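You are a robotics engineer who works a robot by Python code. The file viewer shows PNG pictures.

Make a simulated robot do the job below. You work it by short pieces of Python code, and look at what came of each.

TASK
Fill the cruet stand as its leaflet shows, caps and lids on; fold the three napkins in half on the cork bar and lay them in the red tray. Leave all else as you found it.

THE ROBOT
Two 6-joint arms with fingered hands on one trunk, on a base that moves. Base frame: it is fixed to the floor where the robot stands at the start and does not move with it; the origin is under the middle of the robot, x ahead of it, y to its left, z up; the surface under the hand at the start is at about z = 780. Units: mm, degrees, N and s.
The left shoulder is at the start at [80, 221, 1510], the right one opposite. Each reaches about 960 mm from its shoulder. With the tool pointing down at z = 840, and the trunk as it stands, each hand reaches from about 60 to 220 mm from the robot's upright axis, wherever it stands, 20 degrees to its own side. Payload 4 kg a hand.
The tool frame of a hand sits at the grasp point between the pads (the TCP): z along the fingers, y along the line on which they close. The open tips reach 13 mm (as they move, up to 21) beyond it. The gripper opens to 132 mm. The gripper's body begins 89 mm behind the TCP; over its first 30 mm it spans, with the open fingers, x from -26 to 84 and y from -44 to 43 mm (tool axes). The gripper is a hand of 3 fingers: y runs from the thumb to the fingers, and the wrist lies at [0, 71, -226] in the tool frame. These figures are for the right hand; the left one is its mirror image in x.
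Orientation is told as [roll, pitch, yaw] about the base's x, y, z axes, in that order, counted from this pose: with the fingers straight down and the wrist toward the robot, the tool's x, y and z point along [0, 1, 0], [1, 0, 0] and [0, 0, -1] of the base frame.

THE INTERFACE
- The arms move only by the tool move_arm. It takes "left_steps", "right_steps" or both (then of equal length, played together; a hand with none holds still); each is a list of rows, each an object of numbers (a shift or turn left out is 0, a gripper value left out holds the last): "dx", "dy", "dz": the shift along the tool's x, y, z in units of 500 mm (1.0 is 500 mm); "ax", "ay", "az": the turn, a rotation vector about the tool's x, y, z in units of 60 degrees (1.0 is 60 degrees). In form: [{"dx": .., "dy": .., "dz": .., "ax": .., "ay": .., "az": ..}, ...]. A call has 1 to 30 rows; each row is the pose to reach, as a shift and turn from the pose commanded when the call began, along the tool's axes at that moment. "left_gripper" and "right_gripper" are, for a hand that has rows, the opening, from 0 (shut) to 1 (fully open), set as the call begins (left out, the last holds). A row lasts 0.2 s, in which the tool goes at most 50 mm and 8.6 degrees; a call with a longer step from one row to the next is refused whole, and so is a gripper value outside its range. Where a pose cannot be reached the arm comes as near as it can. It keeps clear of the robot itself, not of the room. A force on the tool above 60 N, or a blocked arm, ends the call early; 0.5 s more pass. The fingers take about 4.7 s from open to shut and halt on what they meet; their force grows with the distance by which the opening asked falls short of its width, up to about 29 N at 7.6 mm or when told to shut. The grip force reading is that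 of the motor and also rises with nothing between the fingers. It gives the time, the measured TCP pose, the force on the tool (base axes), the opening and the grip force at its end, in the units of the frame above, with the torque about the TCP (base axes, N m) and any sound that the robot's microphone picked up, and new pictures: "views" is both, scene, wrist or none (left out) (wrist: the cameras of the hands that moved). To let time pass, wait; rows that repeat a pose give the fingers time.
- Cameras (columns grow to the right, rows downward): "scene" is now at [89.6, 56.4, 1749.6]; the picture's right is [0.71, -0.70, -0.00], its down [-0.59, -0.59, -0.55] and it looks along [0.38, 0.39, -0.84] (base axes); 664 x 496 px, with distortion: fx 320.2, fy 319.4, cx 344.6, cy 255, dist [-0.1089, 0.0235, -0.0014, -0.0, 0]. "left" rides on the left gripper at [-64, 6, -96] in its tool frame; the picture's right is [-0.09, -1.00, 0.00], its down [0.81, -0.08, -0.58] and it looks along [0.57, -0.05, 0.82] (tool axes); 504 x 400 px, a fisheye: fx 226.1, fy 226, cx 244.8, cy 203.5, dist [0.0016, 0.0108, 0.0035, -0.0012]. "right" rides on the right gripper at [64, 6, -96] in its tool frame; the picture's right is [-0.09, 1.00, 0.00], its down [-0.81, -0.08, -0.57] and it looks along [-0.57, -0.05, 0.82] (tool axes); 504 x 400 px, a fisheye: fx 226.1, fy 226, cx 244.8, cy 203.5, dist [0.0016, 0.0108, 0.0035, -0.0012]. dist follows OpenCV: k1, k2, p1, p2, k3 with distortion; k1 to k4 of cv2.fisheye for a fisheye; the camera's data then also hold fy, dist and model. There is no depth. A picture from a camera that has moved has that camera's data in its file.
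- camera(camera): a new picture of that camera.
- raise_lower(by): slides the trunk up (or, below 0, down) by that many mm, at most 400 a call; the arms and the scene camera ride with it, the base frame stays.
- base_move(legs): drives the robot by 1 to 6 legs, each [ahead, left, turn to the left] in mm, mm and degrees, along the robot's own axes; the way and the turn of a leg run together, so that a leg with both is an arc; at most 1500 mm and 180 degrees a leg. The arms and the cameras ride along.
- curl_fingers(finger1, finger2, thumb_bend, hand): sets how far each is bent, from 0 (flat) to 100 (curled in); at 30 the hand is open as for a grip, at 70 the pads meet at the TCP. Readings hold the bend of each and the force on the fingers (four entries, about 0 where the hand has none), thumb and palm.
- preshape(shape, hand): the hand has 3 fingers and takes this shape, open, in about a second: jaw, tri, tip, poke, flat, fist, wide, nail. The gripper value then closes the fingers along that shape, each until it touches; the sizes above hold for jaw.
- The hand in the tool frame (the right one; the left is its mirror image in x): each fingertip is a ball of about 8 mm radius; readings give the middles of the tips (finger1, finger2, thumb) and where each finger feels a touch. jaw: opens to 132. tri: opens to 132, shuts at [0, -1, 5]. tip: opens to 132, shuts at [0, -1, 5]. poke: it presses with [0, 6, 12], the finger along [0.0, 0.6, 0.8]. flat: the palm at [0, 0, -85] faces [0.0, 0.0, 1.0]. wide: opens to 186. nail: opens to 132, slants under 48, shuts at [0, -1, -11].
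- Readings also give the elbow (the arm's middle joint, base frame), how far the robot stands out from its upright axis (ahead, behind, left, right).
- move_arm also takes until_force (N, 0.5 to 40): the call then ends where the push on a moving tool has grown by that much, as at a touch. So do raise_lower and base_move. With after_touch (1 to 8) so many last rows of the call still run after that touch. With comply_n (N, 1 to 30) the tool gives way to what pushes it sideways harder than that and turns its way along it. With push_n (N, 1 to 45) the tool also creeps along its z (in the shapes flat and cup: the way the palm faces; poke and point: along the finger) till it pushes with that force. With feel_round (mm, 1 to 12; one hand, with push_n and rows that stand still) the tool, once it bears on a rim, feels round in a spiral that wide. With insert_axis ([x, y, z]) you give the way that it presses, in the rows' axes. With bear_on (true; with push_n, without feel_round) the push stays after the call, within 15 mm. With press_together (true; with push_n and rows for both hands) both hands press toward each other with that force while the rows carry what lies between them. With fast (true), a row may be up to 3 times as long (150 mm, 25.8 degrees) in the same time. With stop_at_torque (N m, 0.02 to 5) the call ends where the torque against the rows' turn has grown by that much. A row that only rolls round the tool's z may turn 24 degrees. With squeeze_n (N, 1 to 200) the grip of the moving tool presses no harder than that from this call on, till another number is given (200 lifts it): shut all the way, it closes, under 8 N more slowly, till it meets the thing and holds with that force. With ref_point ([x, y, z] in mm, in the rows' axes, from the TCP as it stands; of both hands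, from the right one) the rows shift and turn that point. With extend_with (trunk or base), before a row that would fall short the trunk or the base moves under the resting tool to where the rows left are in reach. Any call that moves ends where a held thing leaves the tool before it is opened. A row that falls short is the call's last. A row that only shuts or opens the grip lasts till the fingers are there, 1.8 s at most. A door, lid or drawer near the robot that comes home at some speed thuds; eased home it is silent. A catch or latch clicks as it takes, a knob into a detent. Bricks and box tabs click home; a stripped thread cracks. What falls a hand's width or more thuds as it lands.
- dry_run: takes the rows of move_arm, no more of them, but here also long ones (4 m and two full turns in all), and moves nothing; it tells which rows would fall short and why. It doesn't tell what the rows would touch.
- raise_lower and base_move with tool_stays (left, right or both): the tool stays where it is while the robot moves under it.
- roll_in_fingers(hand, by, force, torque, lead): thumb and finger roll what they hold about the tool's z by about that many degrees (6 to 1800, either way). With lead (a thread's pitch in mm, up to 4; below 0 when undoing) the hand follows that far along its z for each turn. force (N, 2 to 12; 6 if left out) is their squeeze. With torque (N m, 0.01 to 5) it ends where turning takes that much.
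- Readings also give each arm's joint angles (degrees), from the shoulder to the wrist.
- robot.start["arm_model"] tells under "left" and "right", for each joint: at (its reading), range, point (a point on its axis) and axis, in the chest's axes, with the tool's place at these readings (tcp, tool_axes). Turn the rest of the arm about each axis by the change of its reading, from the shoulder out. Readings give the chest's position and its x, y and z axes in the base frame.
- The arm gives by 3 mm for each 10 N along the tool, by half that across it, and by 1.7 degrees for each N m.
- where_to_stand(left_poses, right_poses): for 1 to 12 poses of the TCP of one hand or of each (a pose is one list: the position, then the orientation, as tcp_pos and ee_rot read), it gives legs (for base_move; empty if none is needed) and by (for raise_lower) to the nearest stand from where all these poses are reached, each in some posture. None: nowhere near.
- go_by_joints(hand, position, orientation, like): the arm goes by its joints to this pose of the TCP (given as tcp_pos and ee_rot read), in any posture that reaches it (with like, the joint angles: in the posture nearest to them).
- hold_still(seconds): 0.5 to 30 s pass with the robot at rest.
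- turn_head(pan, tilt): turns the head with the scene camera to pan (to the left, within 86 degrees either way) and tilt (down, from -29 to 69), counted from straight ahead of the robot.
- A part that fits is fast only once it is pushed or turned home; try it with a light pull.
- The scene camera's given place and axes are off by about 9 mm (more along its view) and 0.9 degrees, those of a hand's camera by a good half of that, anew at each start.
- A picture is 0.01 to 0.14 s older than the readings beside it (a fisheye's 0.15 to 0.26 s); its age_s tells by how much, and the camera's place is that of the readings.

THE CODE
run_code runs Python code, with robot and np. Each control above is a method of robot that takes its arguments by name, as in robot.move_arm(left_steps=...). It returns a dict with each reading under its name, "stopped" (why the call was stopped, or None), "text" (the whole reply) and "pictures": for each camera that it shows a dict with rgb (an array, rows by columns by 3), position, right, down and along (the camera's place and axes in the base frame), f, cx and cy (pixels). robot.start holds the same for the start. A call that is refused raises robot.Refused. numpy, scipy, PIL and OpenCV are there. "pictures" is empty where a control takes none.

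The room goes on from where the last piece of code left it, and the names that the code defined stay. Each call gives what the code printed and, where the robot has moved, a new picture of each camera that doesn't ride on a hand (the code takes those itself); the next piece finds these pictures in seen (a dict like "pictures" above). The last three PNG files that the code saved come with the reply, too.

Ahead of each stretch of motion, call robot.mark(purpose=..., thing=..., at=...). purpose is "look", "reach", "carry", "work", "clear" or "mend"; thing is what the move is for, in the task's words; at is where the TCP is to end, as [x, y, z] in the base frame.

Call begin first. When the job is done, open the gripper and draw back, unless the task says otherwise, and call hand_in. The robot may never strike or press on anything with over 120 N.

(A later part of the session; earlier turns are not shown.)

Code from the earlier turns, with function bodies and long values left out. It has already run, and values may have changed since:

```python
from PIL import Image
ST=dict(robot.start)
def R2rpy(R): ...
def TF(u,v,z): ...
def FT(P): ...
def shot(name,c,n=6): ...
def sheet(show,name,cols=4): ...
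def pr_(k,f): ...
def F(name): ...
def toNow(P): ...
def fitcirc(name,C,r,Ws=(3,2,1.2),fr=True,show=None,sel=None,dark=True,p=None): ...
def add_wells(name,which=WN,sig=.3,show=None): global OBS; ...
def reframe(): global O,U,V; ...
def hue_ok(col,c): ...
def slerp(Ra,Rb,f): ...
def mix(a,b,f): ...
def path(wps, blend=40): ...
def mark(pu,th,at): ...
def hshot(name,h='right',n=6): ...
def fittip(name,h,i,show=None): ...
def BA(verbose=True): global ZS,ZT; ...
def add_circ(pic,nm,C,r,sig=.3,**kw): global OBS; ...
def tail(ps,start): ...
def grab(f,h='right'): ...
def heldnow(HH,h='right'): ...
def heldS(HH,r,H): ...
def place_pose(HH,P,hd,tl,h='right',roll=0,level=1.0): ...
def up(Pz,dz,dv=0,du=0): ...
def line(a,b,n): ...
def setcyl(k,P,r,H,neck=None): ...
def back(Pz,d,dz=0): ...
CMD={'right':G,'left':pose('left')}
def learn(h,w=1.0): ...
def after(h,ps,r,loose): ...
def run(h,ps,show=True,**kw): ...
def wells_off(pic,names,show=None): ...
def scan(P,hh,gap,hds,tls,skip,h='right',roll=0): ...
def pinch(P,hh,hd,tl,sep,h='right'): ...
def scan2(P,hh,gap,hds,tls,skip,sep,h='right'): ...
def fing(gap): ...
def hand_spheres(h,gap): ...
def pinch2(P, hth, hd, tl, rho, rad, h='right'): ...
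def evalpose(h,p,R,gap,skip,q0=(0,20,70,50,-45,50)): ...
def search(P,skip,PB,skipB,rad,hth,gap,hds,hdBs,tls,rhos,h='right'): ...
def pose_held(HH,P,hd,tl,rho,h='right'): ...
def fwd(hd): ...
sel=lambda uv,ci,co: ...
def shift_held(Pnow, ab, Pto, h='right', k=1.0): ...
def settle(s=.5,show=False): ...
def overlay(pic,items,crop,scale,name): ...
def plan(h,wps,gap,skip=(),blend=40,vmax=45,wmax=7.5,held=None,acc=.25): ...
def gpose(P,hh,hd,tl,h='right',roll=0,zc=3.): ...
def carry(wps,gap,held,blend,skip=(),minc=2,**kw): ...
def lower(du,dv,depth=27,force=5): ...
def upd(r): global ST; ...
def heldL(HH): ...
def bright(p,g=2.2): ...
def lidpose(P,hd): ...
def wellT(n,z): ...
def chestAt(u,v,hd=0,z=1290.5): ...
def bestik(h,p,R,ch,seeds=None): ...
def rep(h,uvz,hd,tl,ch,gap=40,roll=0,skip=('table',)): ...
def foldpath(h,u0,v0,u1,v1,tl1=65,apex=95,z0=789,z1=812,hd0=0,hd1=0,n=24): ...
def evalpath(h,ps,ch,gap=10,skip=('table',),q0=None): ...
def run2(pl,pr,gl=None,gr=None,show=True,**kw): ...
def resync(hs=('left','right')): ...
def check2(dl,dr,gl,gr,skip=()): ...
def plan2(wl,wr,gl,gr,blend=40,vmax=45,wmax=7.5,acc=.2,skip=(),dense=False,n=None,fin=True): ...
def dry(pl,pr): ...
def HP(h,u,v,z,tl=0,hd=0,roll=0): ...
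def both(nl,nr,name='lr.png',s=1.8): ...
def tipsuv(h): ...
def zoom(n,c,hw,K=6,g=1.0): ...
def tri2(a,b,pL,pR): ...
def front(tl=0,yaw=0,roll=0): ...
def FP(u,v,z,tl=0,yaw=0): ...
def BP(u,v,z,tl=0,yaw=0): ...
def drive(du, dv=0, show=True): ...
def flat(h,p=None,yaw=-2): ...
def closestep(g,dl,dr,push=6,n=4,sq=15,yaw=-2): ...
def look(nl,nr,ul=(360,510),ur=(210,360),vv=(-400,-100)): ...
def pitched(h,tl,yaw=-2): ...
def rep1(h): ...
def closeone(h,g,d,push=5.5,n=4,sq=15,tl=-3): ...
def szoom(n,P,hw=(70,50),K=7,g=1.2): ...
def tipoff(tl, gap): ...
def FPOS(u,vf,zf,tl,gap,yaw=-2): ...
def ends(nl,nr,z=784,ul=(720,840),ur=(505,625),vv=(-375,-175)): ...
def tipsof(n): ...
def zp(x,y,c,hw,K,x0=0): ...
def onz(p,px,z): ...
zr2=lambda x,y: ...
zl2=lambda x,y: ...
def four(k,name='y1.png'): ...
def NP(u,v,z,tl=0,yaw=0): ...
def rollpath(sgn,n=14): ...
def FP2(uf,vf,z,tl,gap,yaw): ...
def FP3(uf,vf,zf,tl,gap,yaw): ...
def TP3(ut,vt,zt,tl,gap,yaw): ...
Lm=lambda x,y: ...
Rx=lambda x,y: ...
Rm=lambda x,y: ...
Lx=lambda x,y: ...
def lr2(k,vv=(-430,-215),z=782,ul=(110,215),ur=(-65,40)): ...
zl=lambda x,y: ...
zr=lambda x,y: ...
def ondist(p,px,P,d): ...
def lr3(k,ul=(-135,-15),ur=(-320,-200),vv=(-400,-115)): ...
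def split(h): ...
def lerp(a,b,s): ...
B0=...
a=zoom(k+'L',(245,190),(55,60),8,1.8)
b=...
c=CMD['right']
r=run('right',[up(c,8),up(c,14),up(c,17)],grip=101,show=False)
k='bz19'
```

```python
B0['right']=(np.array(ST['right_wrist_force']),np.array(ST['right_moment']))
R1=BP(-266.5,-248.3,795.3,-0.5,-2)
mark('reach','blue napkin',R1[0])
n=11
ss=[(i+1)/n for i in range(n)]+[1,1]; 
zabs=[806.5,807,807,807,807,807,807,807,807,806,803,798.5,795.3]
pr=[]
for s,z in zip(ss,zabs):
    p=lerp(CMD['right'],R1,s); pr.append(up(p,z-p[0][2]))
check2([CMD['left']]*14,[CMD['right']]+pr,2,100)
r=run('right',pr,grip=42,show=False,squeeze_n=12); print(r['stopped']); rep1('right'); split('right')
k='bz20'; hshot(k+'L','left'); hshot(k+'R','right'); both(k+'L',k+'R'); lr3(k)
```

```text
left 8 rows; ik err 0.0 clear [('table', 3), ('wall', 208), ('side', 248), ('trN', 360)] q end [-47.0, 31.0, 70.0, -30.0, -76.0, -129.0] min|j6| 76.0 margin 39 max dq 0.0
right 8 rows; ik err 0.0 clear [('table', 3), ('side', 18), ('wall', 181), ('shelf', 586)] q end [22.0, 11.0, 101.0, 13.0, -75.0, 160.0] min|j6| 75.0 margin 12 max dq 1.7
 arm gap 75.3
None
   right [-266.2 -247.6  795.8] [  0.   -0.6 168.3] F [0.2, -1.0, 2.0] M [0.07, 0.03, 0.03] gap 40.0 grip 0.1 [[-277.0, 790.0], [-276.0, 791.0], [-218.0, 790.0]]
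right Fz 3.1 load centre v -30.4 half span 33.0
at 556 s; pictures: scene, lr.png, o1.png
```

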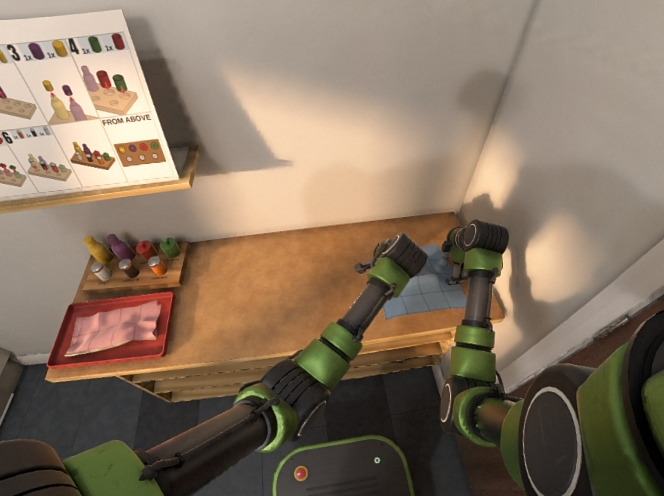

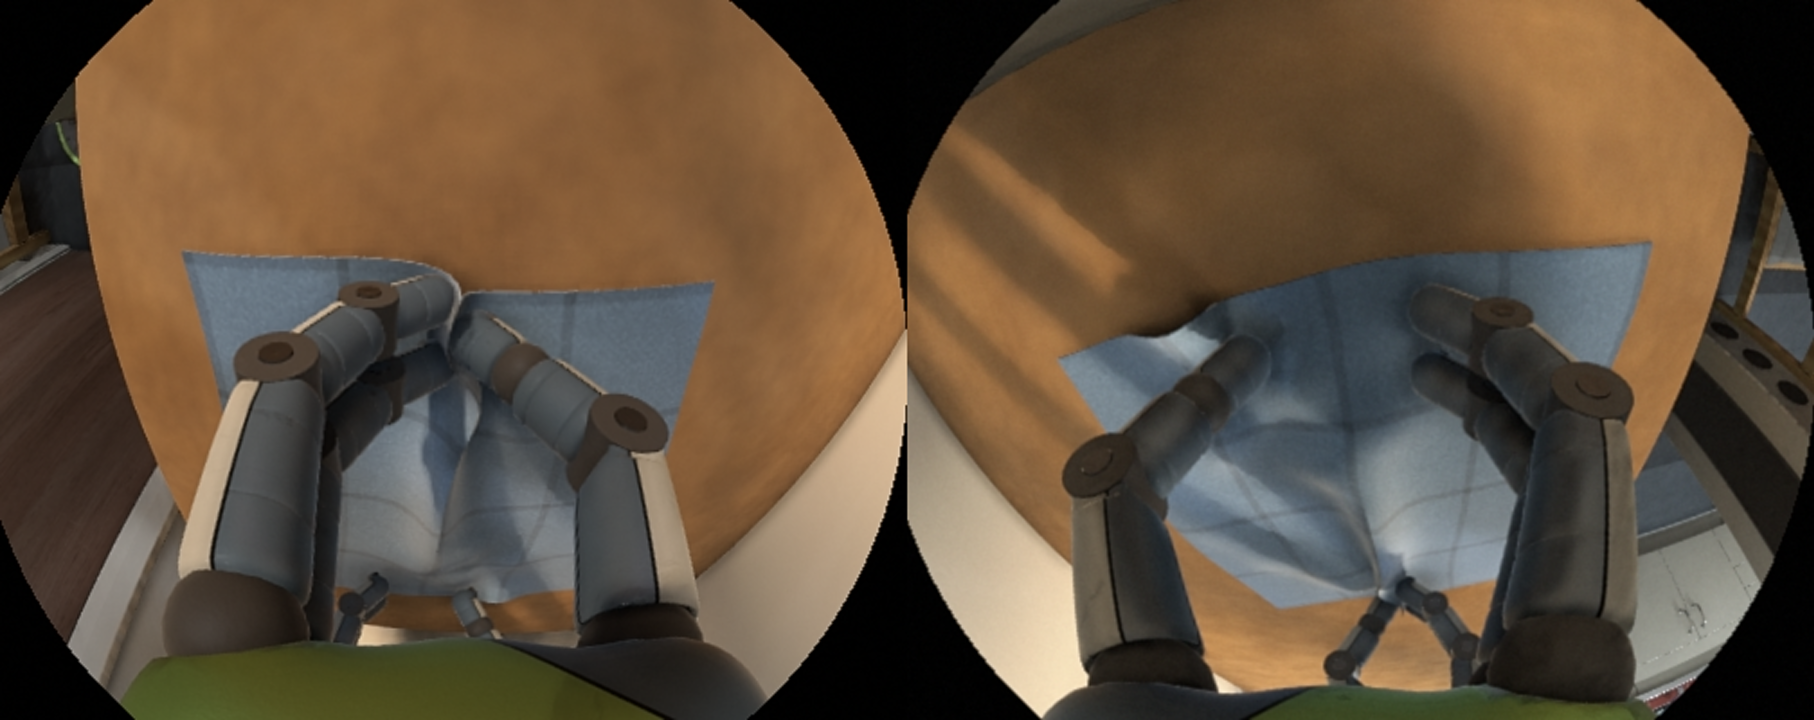

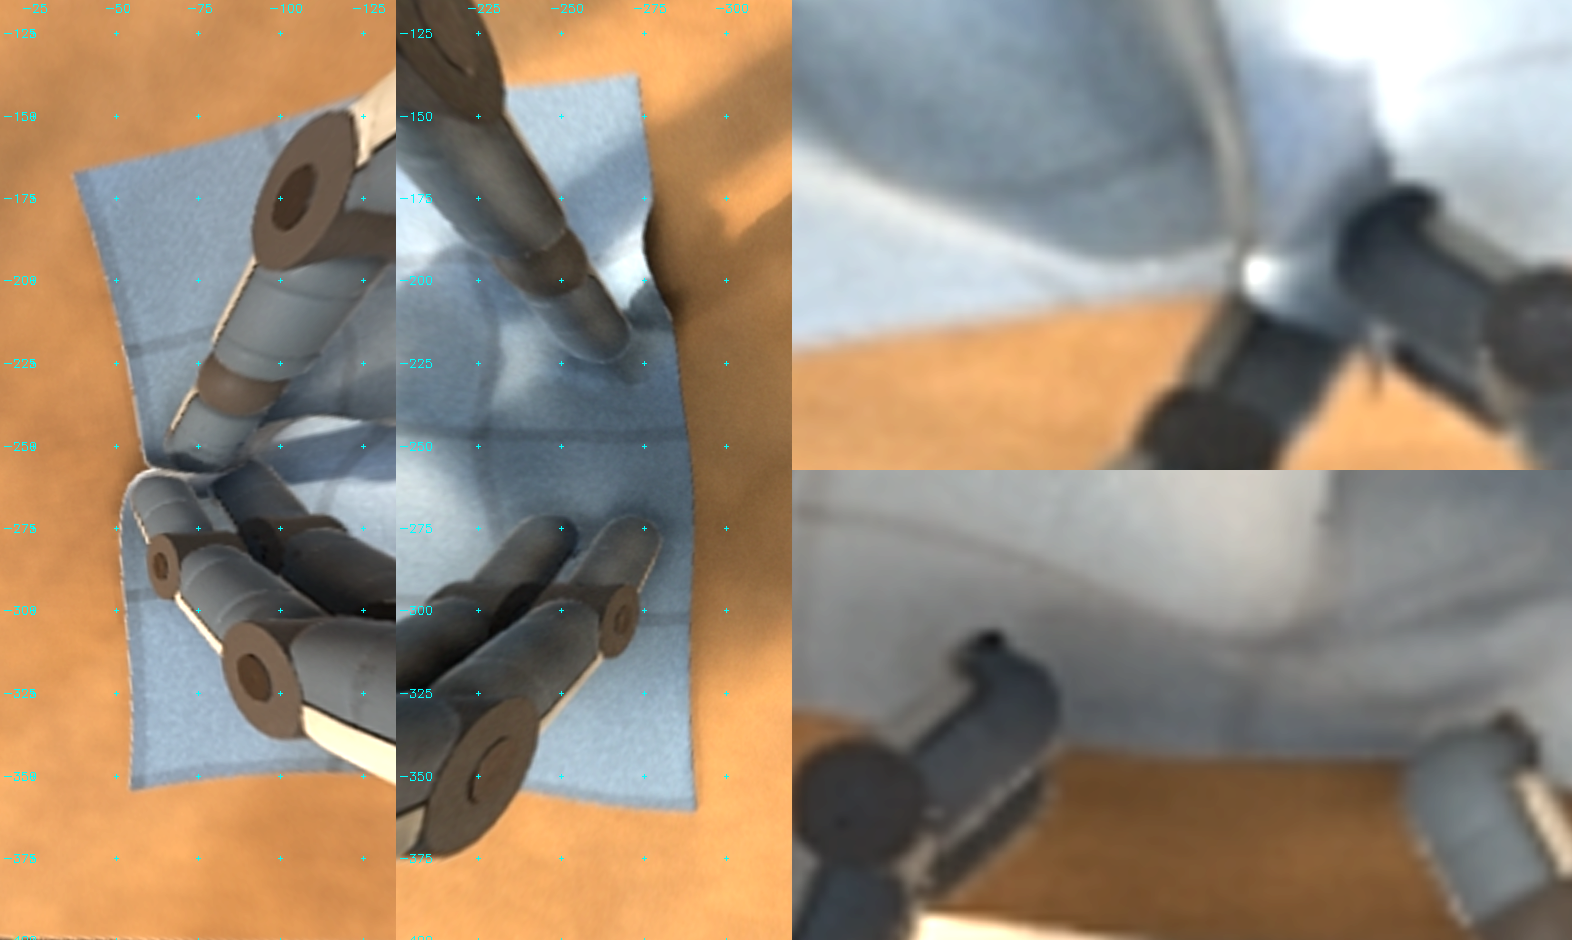

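```python
mark('work','blue napkin',TF(-266,-257,794))
b=pitched('right',-0.9,-2)
r=run('right',[b]*4,push_n=12,squeeze_n=13,show=False); print(r['stopped']); rep1('right'); split('right')
if not r['stopped']:
    b=pitched('right',-0.9,-2)
    r=run('right',[up(b,0,-d) for d in [4,7.5,9,9]],grip=27,push_n=12,squeeze_n=13,show=False); print(r['stopped'])
for h in('left','right'): rep1(h); split(h); print(FT(CMD[h][0]),R2rpy(CMD[h][1]).round(1))
k='bz21'; hshot(k+'L','left'); hshot(k+'R','right'); both(k+'L',k+'R'); lr3(k)
a=zoom(k+'R',(240,190),(55,60),8,1.9); b=zoom(k+'L',(238,320),(40,40),12,1.5)
Image.fromarray(np.hstack([a,b])).save('y1.png')
```

```text
None
   right [-266.2 -247.1  794.5] [-1.000e-01 -7.000e-01  1.683e+02] F [-0.7, -0.9, 12.6] M [0.15, -0.06, 0.03] gap 43.7 grip 0.0 [[-276.0, 790.0], [-277.0, 790.0], [-217.0, 790.0]]
right Fz 13.7 load centre v -0.5 half span 34.85
None
   left [ -70.9 -261.1  796.1] [-1.000e-01 -4.000e-01  1.731e+02] F [0.9, -0.4, 1.8] M [0.17, 0.15, 0.02] gap 0.0 grip 8.2 [[-267.0, 790.0], [-265.0, 790.0], [-252.0, 791.0]]
left Fz 3.3 load centre v -31.1 half span 13.0
[ -70.6 -261.1  795.4] [  0.   -0.3 173.2]
   right [-266.3 -255.8  791.8] [  0.   -0.5 168.3] F [3.0, -0.9, 5.5] M [0.03, -0.02, 0.02] gap 26.0 grip 9.4 [[-268.0, 789.0], [-267.0, 790.0], [-238.0, 791.0]]
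right Fz 6.6 load centre v -11.6 half span 26.0
[-266.3 -255.8  791.8] [  0.   -0.9 168.3]
at 559 s; pictures: scene, lr.png, o1.png, y1.png
```

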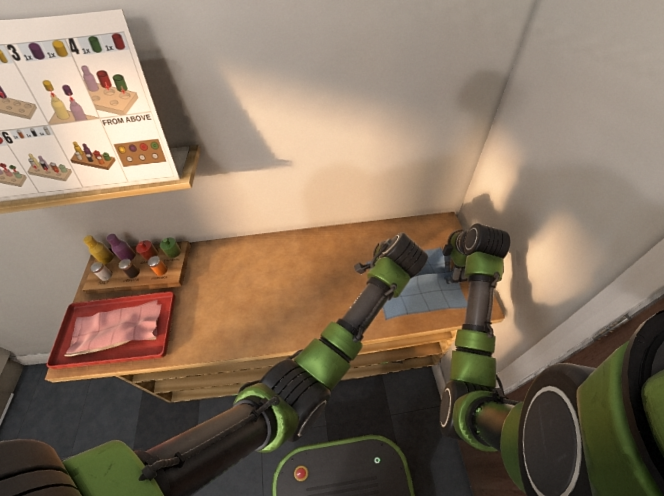

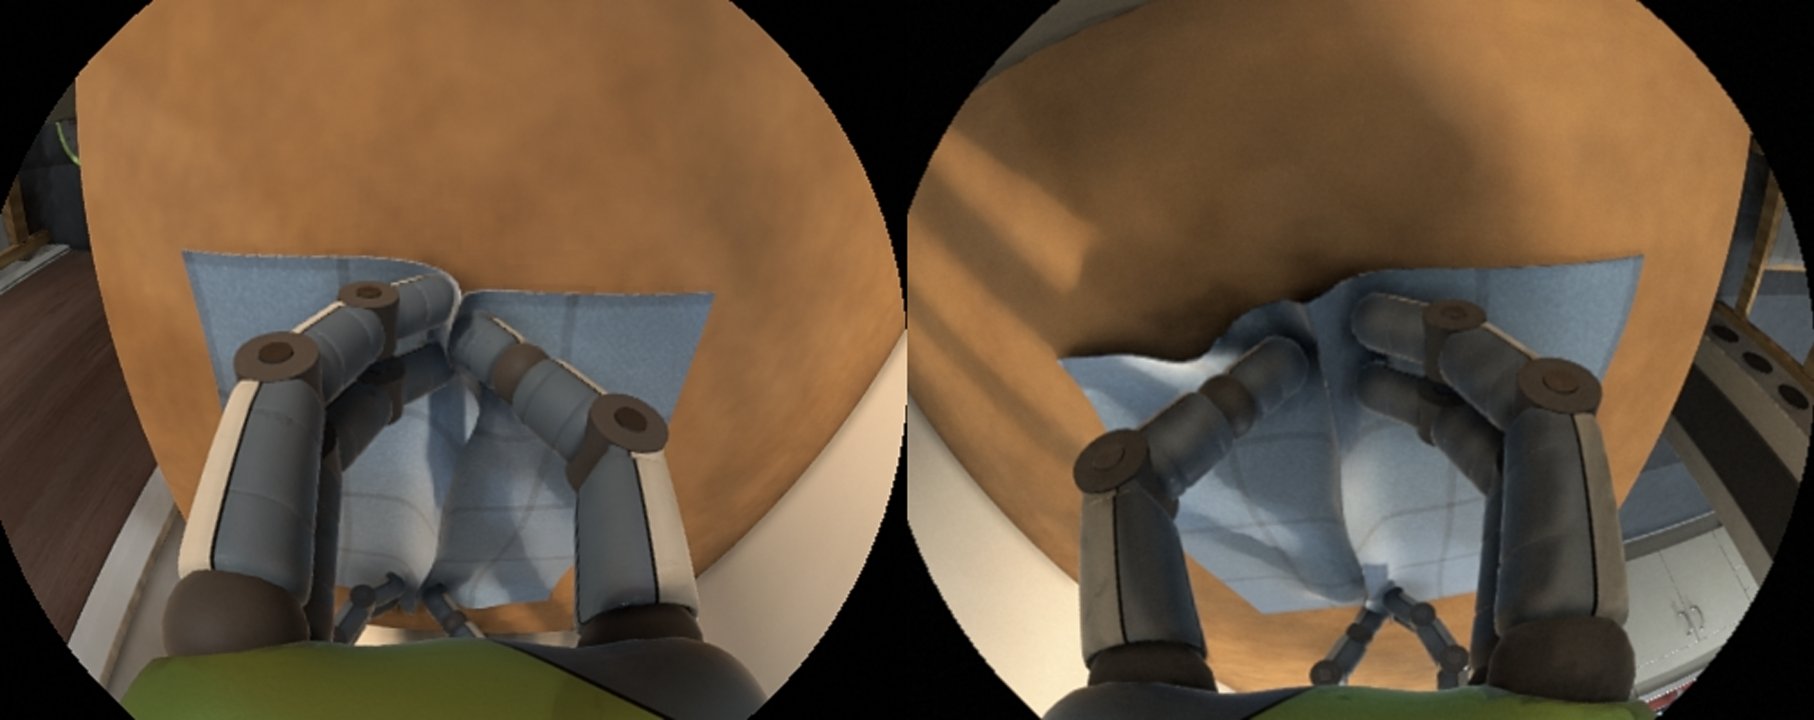

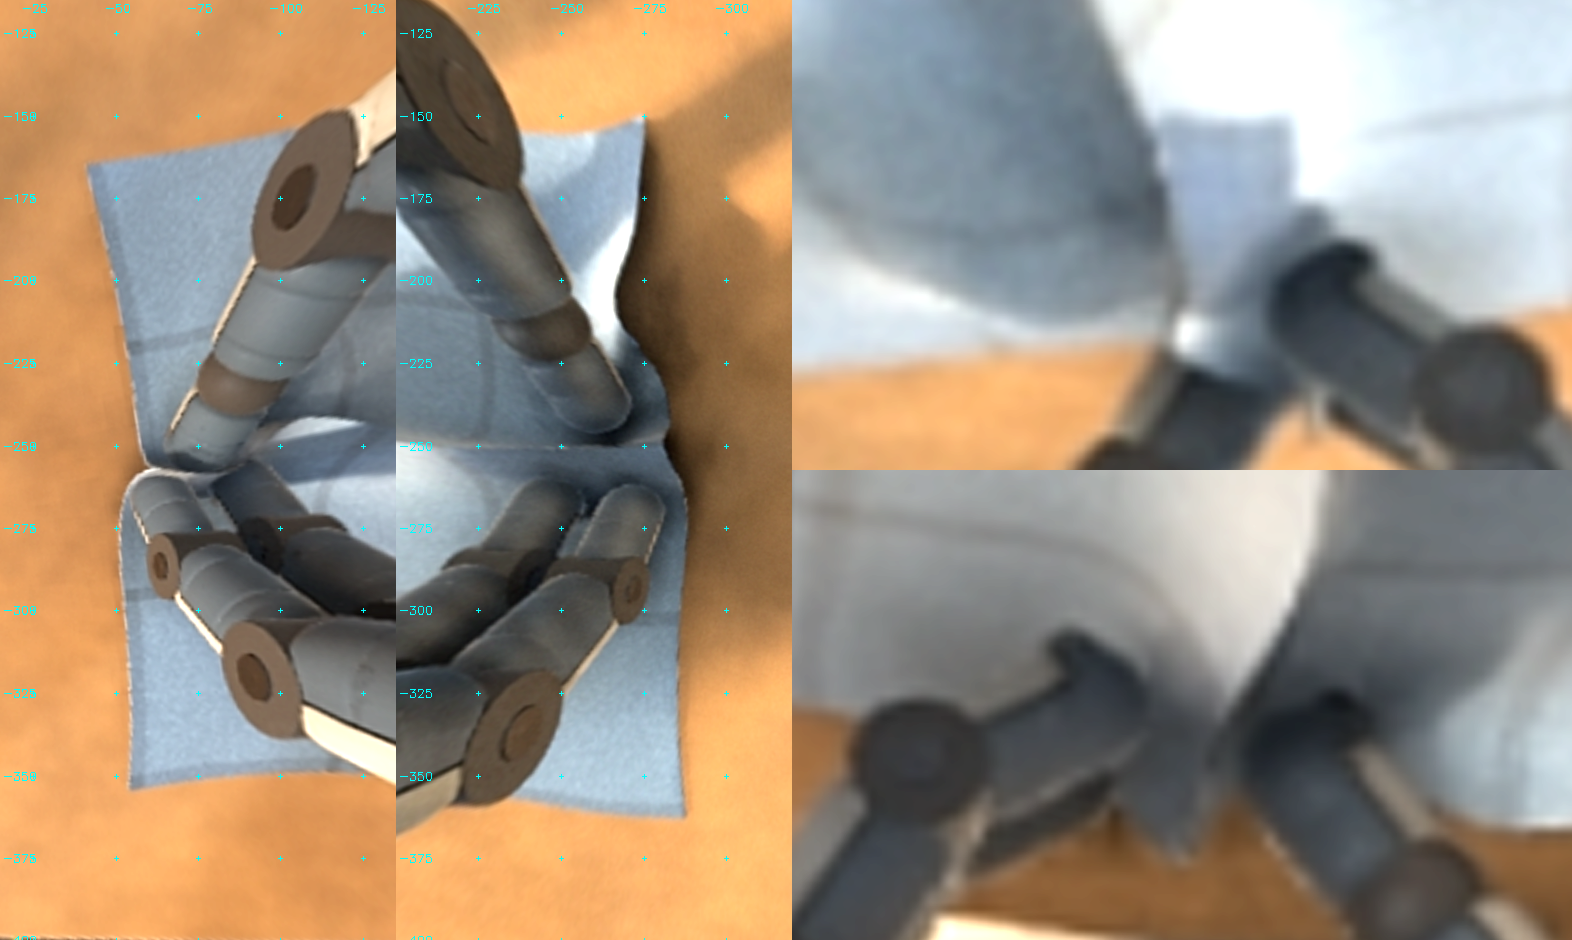

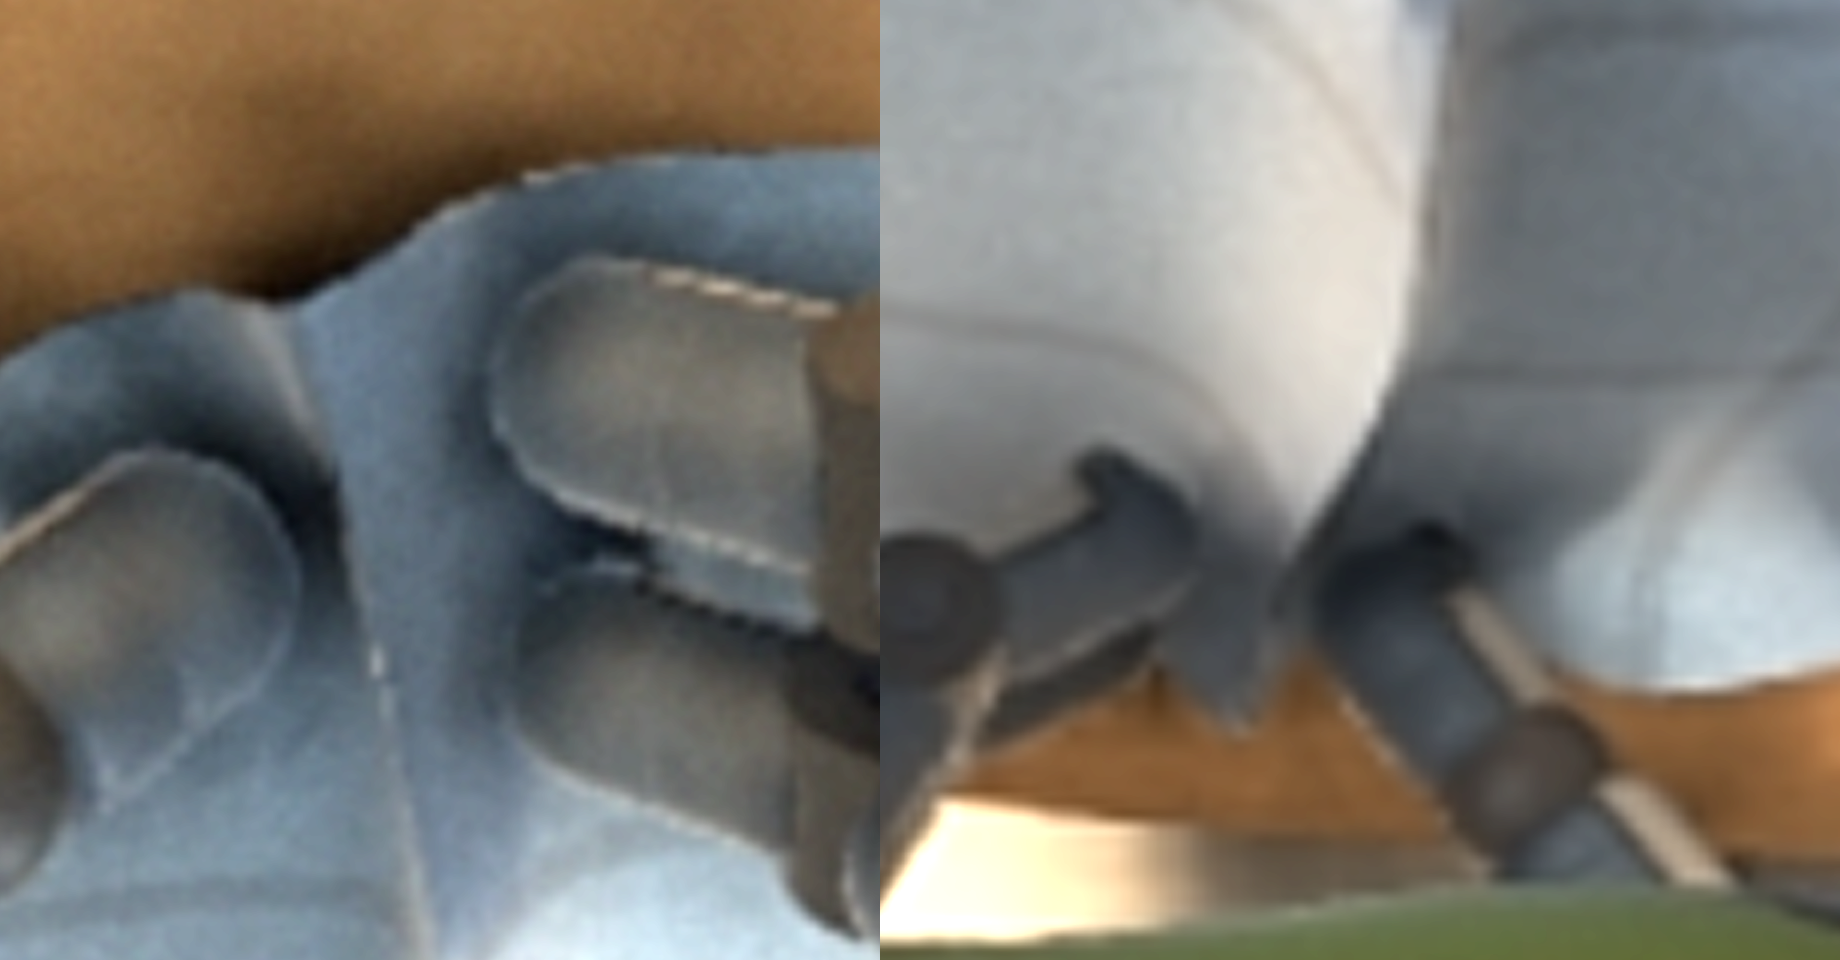

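```python
c=CMD['right']
r=run('right',[up(c,z,d) for d,z in zip([1,2,2.5,2.5,2.5,2.5],[2,3.5,4.5,4.5,4.5,4.5])],grip=0,show=False,squeeze_n=8); print(r['stopped']); rep1('right'); rep1('left'); print(ST['right_fingertips'],ST.get('right_touch'))
k='bz22'; hshot(k+'L','left'); hshot(k+'R','right'); both(k+'L',k+'R'); lr3(k)
a=zoom(k+'R',(240,190),(55,60),8,1.9); b=zoom(k+'L',(238,320),(40,40),12,1.5)
Image.fromarray(np.hstack([a,b])).save('y1.png')
```

```text
None
   right [-266.6 -254.9  793.7] [-1.000e-01 -1.000e+00  1.683e+02] F [-0.3, -0.5, 0.9] M [0.05, -0.02, 0.01] gap 7.3 grip 7.7 [[-259.0, 792.0], [-259.0, 791.0], [-245.0, 792.0]]
   left [ -71.  -261.1  796.1] [-1.000e-01 -4.000e-01  1.731e+02] F [0.5, -0.3, 1.6] M [0.14, 0.09, 0.01] gap 0.0 grip 8.0 [[-267.0, 790.0], [-265.0, 790.0], [-252.0, 791.0]]
[[11.4, 3.7, 2.0], [-12.2, 4.4, 3.2], [-0.1, -10.1, 1.2]] None
at 561 s; pictures: scene, lr.png, o1.png, y1.png
```

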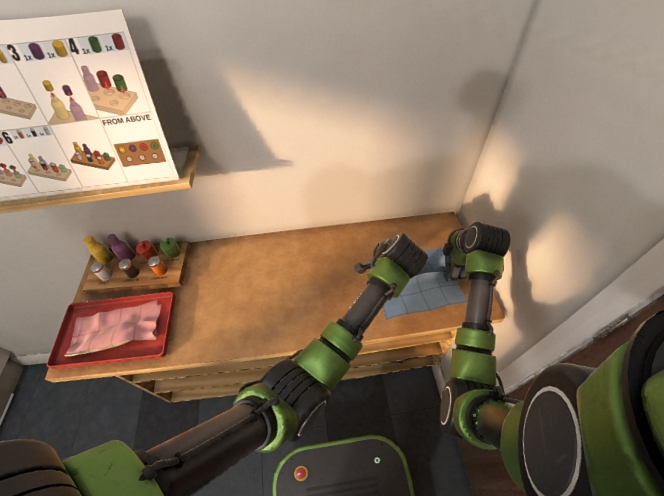

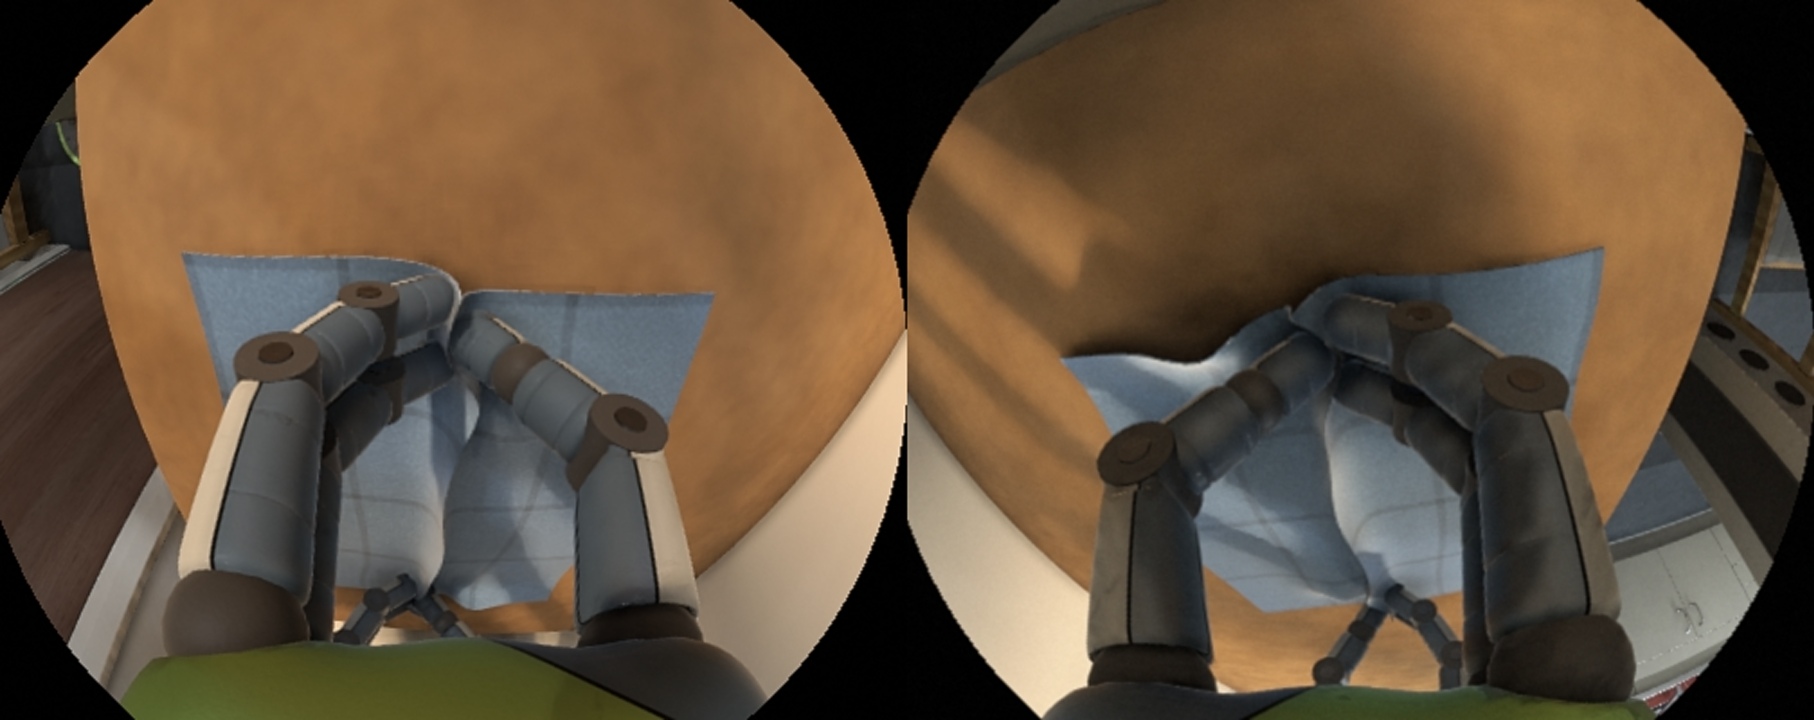

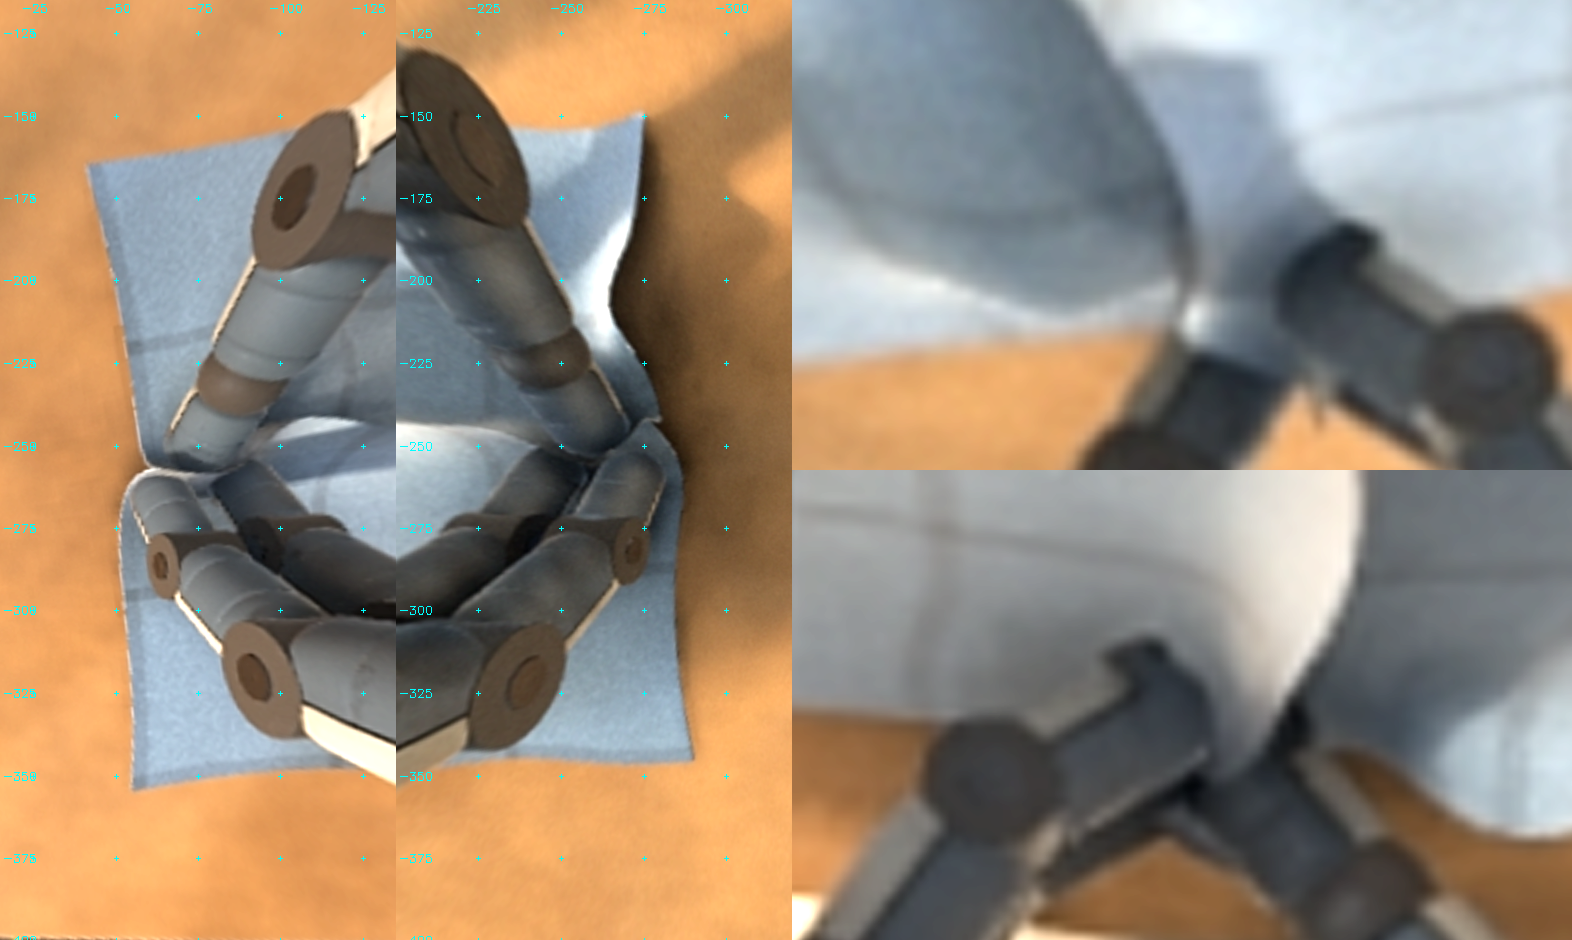

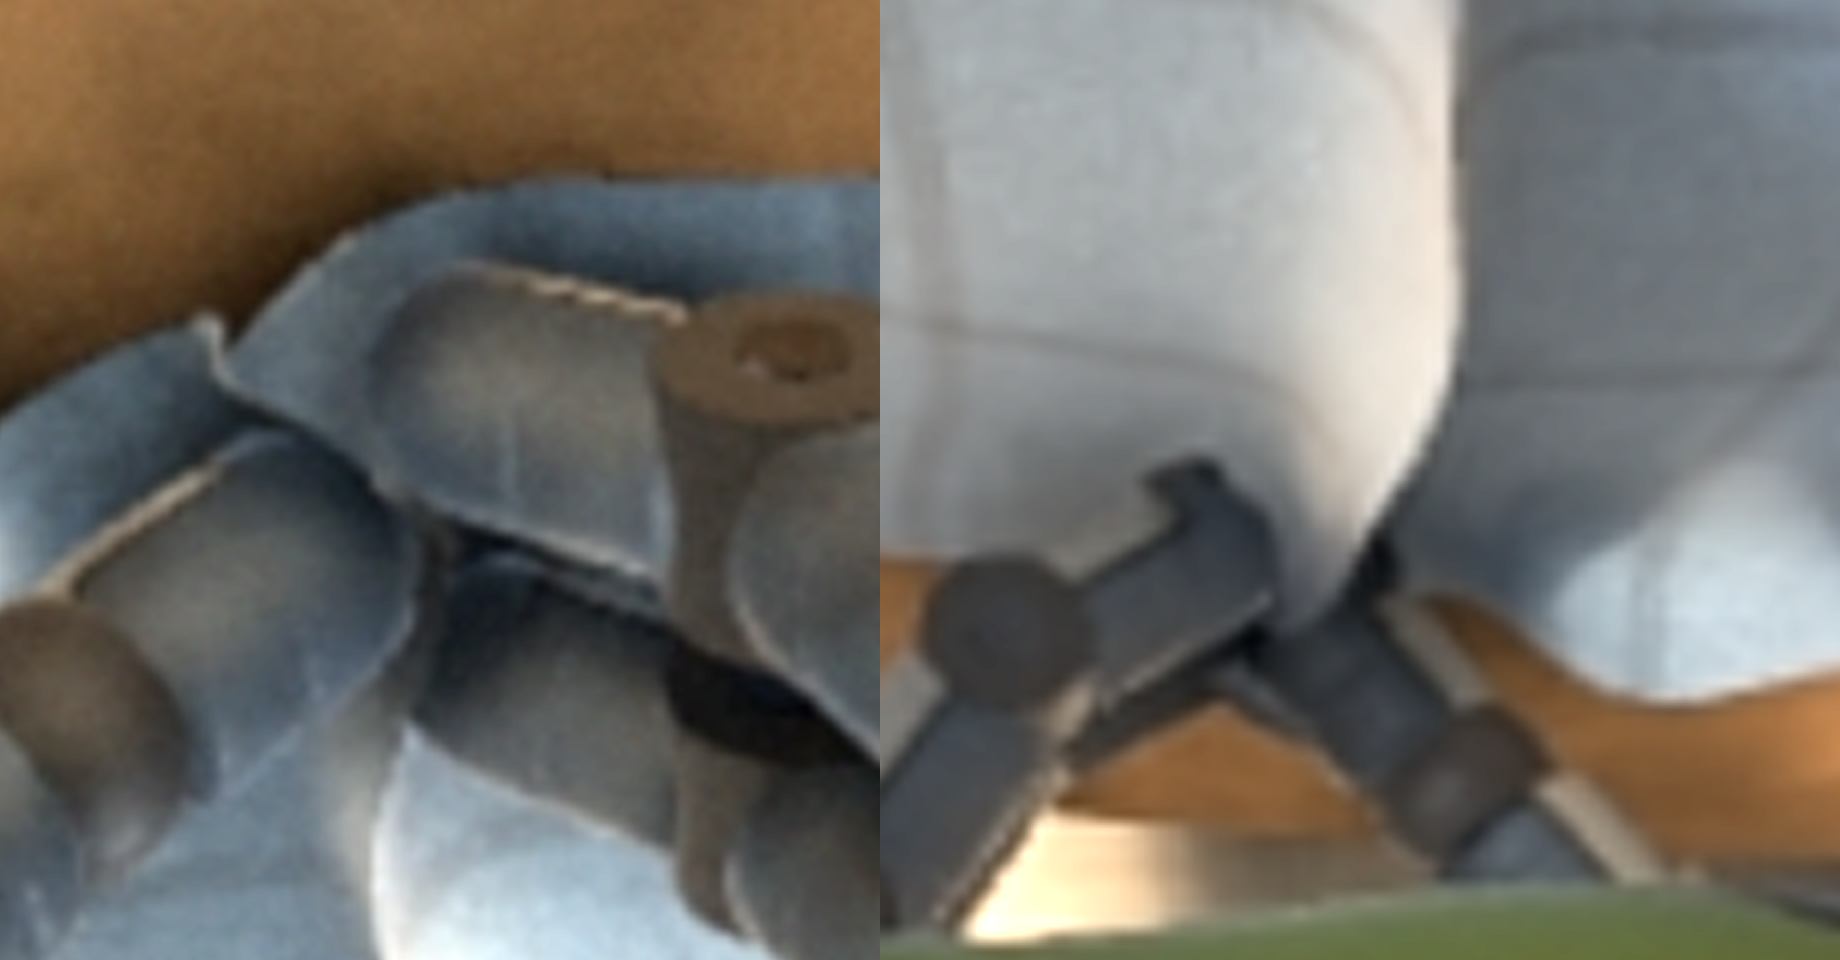

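```python
resync()
uL,uR=-41,-237.5; yL,yR=1,-2
wl=[BP(-70,-259,830,0,2.5),BP(-55,-228,885,0,yL),BP(uL,-202,905,0,yL)]
wr=[BP(-266,-254,828,0,yR),BP(-251.5,-227,884,0,yR),BP(uR,-202,904,0,yR)]
pl,pr=plan2(wl,wr,2,2,blend=30,vmax=16)
LAY=[(-212,877,5),(-260,843,15),(-315,814,26),(-333,807.5,30)]
check2([wl[-1]]+[BP(uL,v,z,t,yL) for v,z,t in LAY],[wr[-1]]+[BP(uR,v,z-1,t,yR) for v,z,t in LAY],2,2)
for a,b in zip(pl,pr): print(FT(a[0]),FT(b[0]),round(np.linalg.norm(a[0]-b[0]),1))
```

```text
left 16 rows; ik err 0.0 clear [('table', 4), ('wall', 149), ('side', 247), ('shelf', 325)] q end [-40.0, 38.0, 77.0, -26.0, -84.0, -142.0] min|j6| 76.0 margin 30 max dq 1.2
right 16 rows; ik err 0.0 clear [('table', 2), ('side', 18), ('wall', 149), ('shelf', 543)] q end [16.0, 22.0, 105.0, 10.0, -88.0, 168.0] min|j6| 76.0 margin 4 max dq 1.1
 arm gap 77.9
 rows 12
left 20 rows; ik err 0.0 clear [('table', 12), ('wall', 149), ('side', 277), ('shelf', 325)] q end [-61.0, 10.0, 94.0, -63.0, -70.0, -113.0] min|j6| 70.0 margin 30 max dq 2.8
right 20 rows; ik err 0.0 clear [('table', 11), ('side', 48), ('wall', 149), ('shelf', 543)] q end [32.0, -19.0, 123.0, 42.0, -45.0, 136.0] min|j6| 45.0 margin 4 max dq 4.5
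 arm gap 67.7
[ -70.8 -260.7  802.3] [-266.5 -254.7  799.8] 195.8
[ -70.  -259.1  816. ] [-265.9 -253.7  813.4] 196.0
[ -68.3 -255.4  830.8] [-264.3 -250.8  828.3] 196.1
[ -65.6 -250.   845. ] [-261.9 -246.3  842.6] 196.3
[ -62.3 -243.   858.3] [-258.7 -240.4  856.3] 196.4
[ -58.4 -235.2  871. ] [-254.9 -233.4  869.3] 196.5
[ -53.9 -226.3  882.7] [-250.4 -225.2  881.3] 196.6
[ -48.7 -216.3  893.2] [-245.2 -215.8  892.1] 196.6
[ -43.4 -206.5  901.5] [-239.9 -206.4  900.5] 196.5
[ -42.  -203.8  903.6] [-238.5 -203.8  902.6] 196.5
[ -41.1 -202.2  904.8] [-237.6 -202.2  903.8] 196.5
[ -41. -202.  905.] [-237.5 -202.   904. ] 196.5
at 561 s; pictures: none, as the robot has not moved
```

```python
wl=[BP(-70,-259,830,0,2.5),BP(-55,-228,885,3,yL),BP(uL,-202,905,5,yL)]
wr=[BP(-266,-254,828,0,yR),BP(-251.5,-227,884,3,yR),BP(uR,-202,904,5,yR)]
pl,pr=plan2(wl,wr,2,2,blend=30,vmax=16)
mark('work','blue napkin',wl[-1][0])
r=run2(pl,pr,show=False); print(r['stopped']); rep1('left'); rep1('right')
k='bz23'; hshot(k+'L','left'); hshot(k+'R','right'); both(k+'L',k+'R')
shot(k+'S','scene',6); Image.fromarray(szoom(k+'S',TF(-140,-220,840),(80,60),8,1.3)).save('s.png')
```

```text
left 16 rows; ik err 0.0 clear [('table', 4), ('wall', 152), ('side', 247), ('shelf', 327)] q end [-42.0, 36.0, 80.0, -29.0, -81.0, -141.0] min|j6| 76.0 margin 31 max dq 1.2
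right 16 rows; ik err 0.0 clear [('table', 2), ('side', 18), ('wall', 152), ('shelf', 547)] q end [17.0, 19.0, 108.0, 11.0, -84.0, 167.0] min|j6| 76.0 margin 5 max dq 1.1
 arm gap 77.9
 rows 12
None
   left [ -40.9 -202.1  904.2] [-1.000e-01  4.900e+00  1.714e+02] F [0.8, -1.3, -1.3] M [0.19, 0.04, 0.04] gap 0.0 grip 7.8 [[-208.0, 898.0], [-206.0, 897.0], [-193.0, 900.0]]
   right [-237.3 -202.2  903.3] [1.000e-01 4.800e+00 1.683e+02] F [0.1, 0.3, 0.1] M [-0.06, 0.01, -0.02] gap 5.6 grip 8.4 [[-206.0, 901.0], [-205.0, 900.0], [-192.0, 902.0]]
at 565 s; pictures: scene, lr.png, s.png
```

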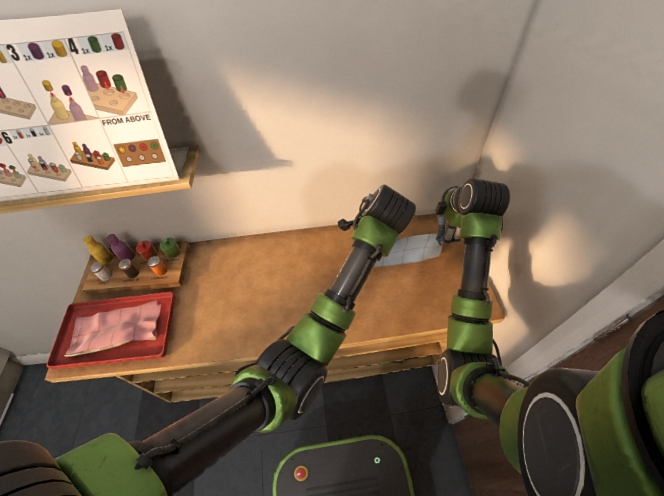

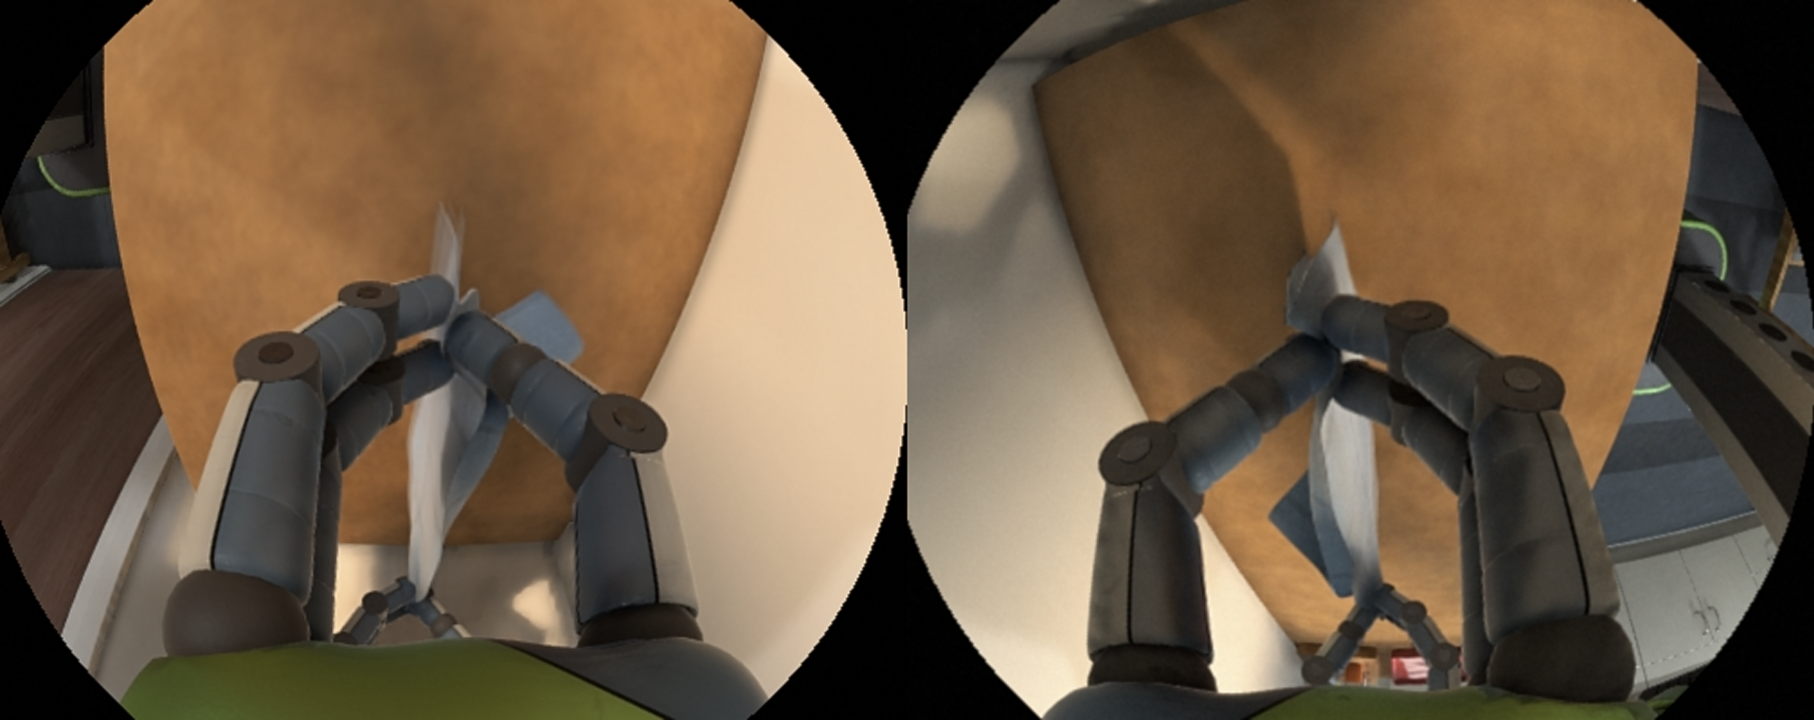

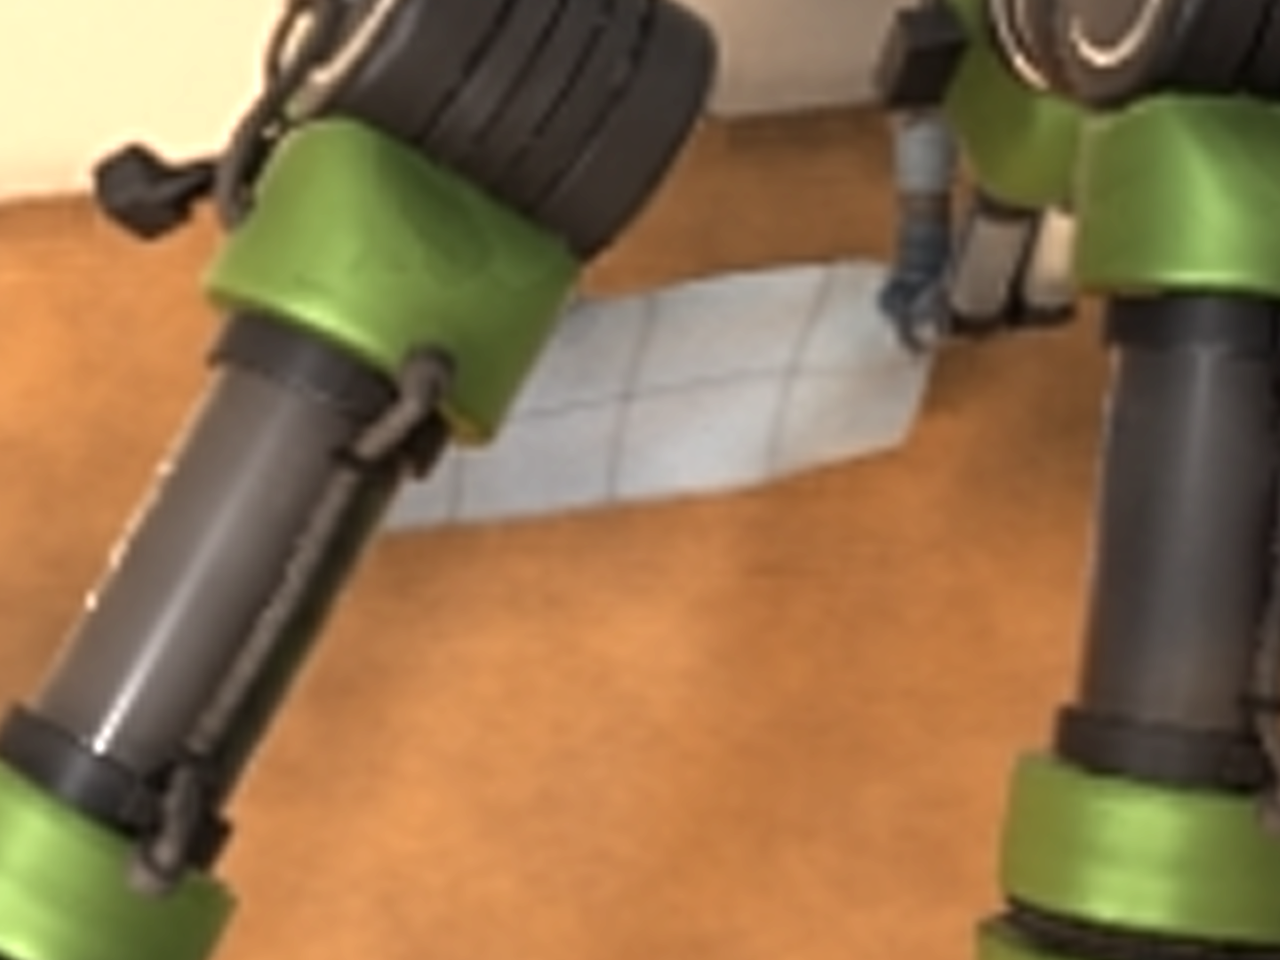

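```python
k='bz24'; hshot(k+'L','left'); hshot(k+'R','right')
a=zoom(k+'L',(262,215),(75,120),4.5,1.5); b=zoom(k+'R',(240,225),(75,120),4.5,1.6)
Image.fromarray(np.hstack([a,b])).save('y1.png')
```

```text
at 565 s; pictures: y1.png
```

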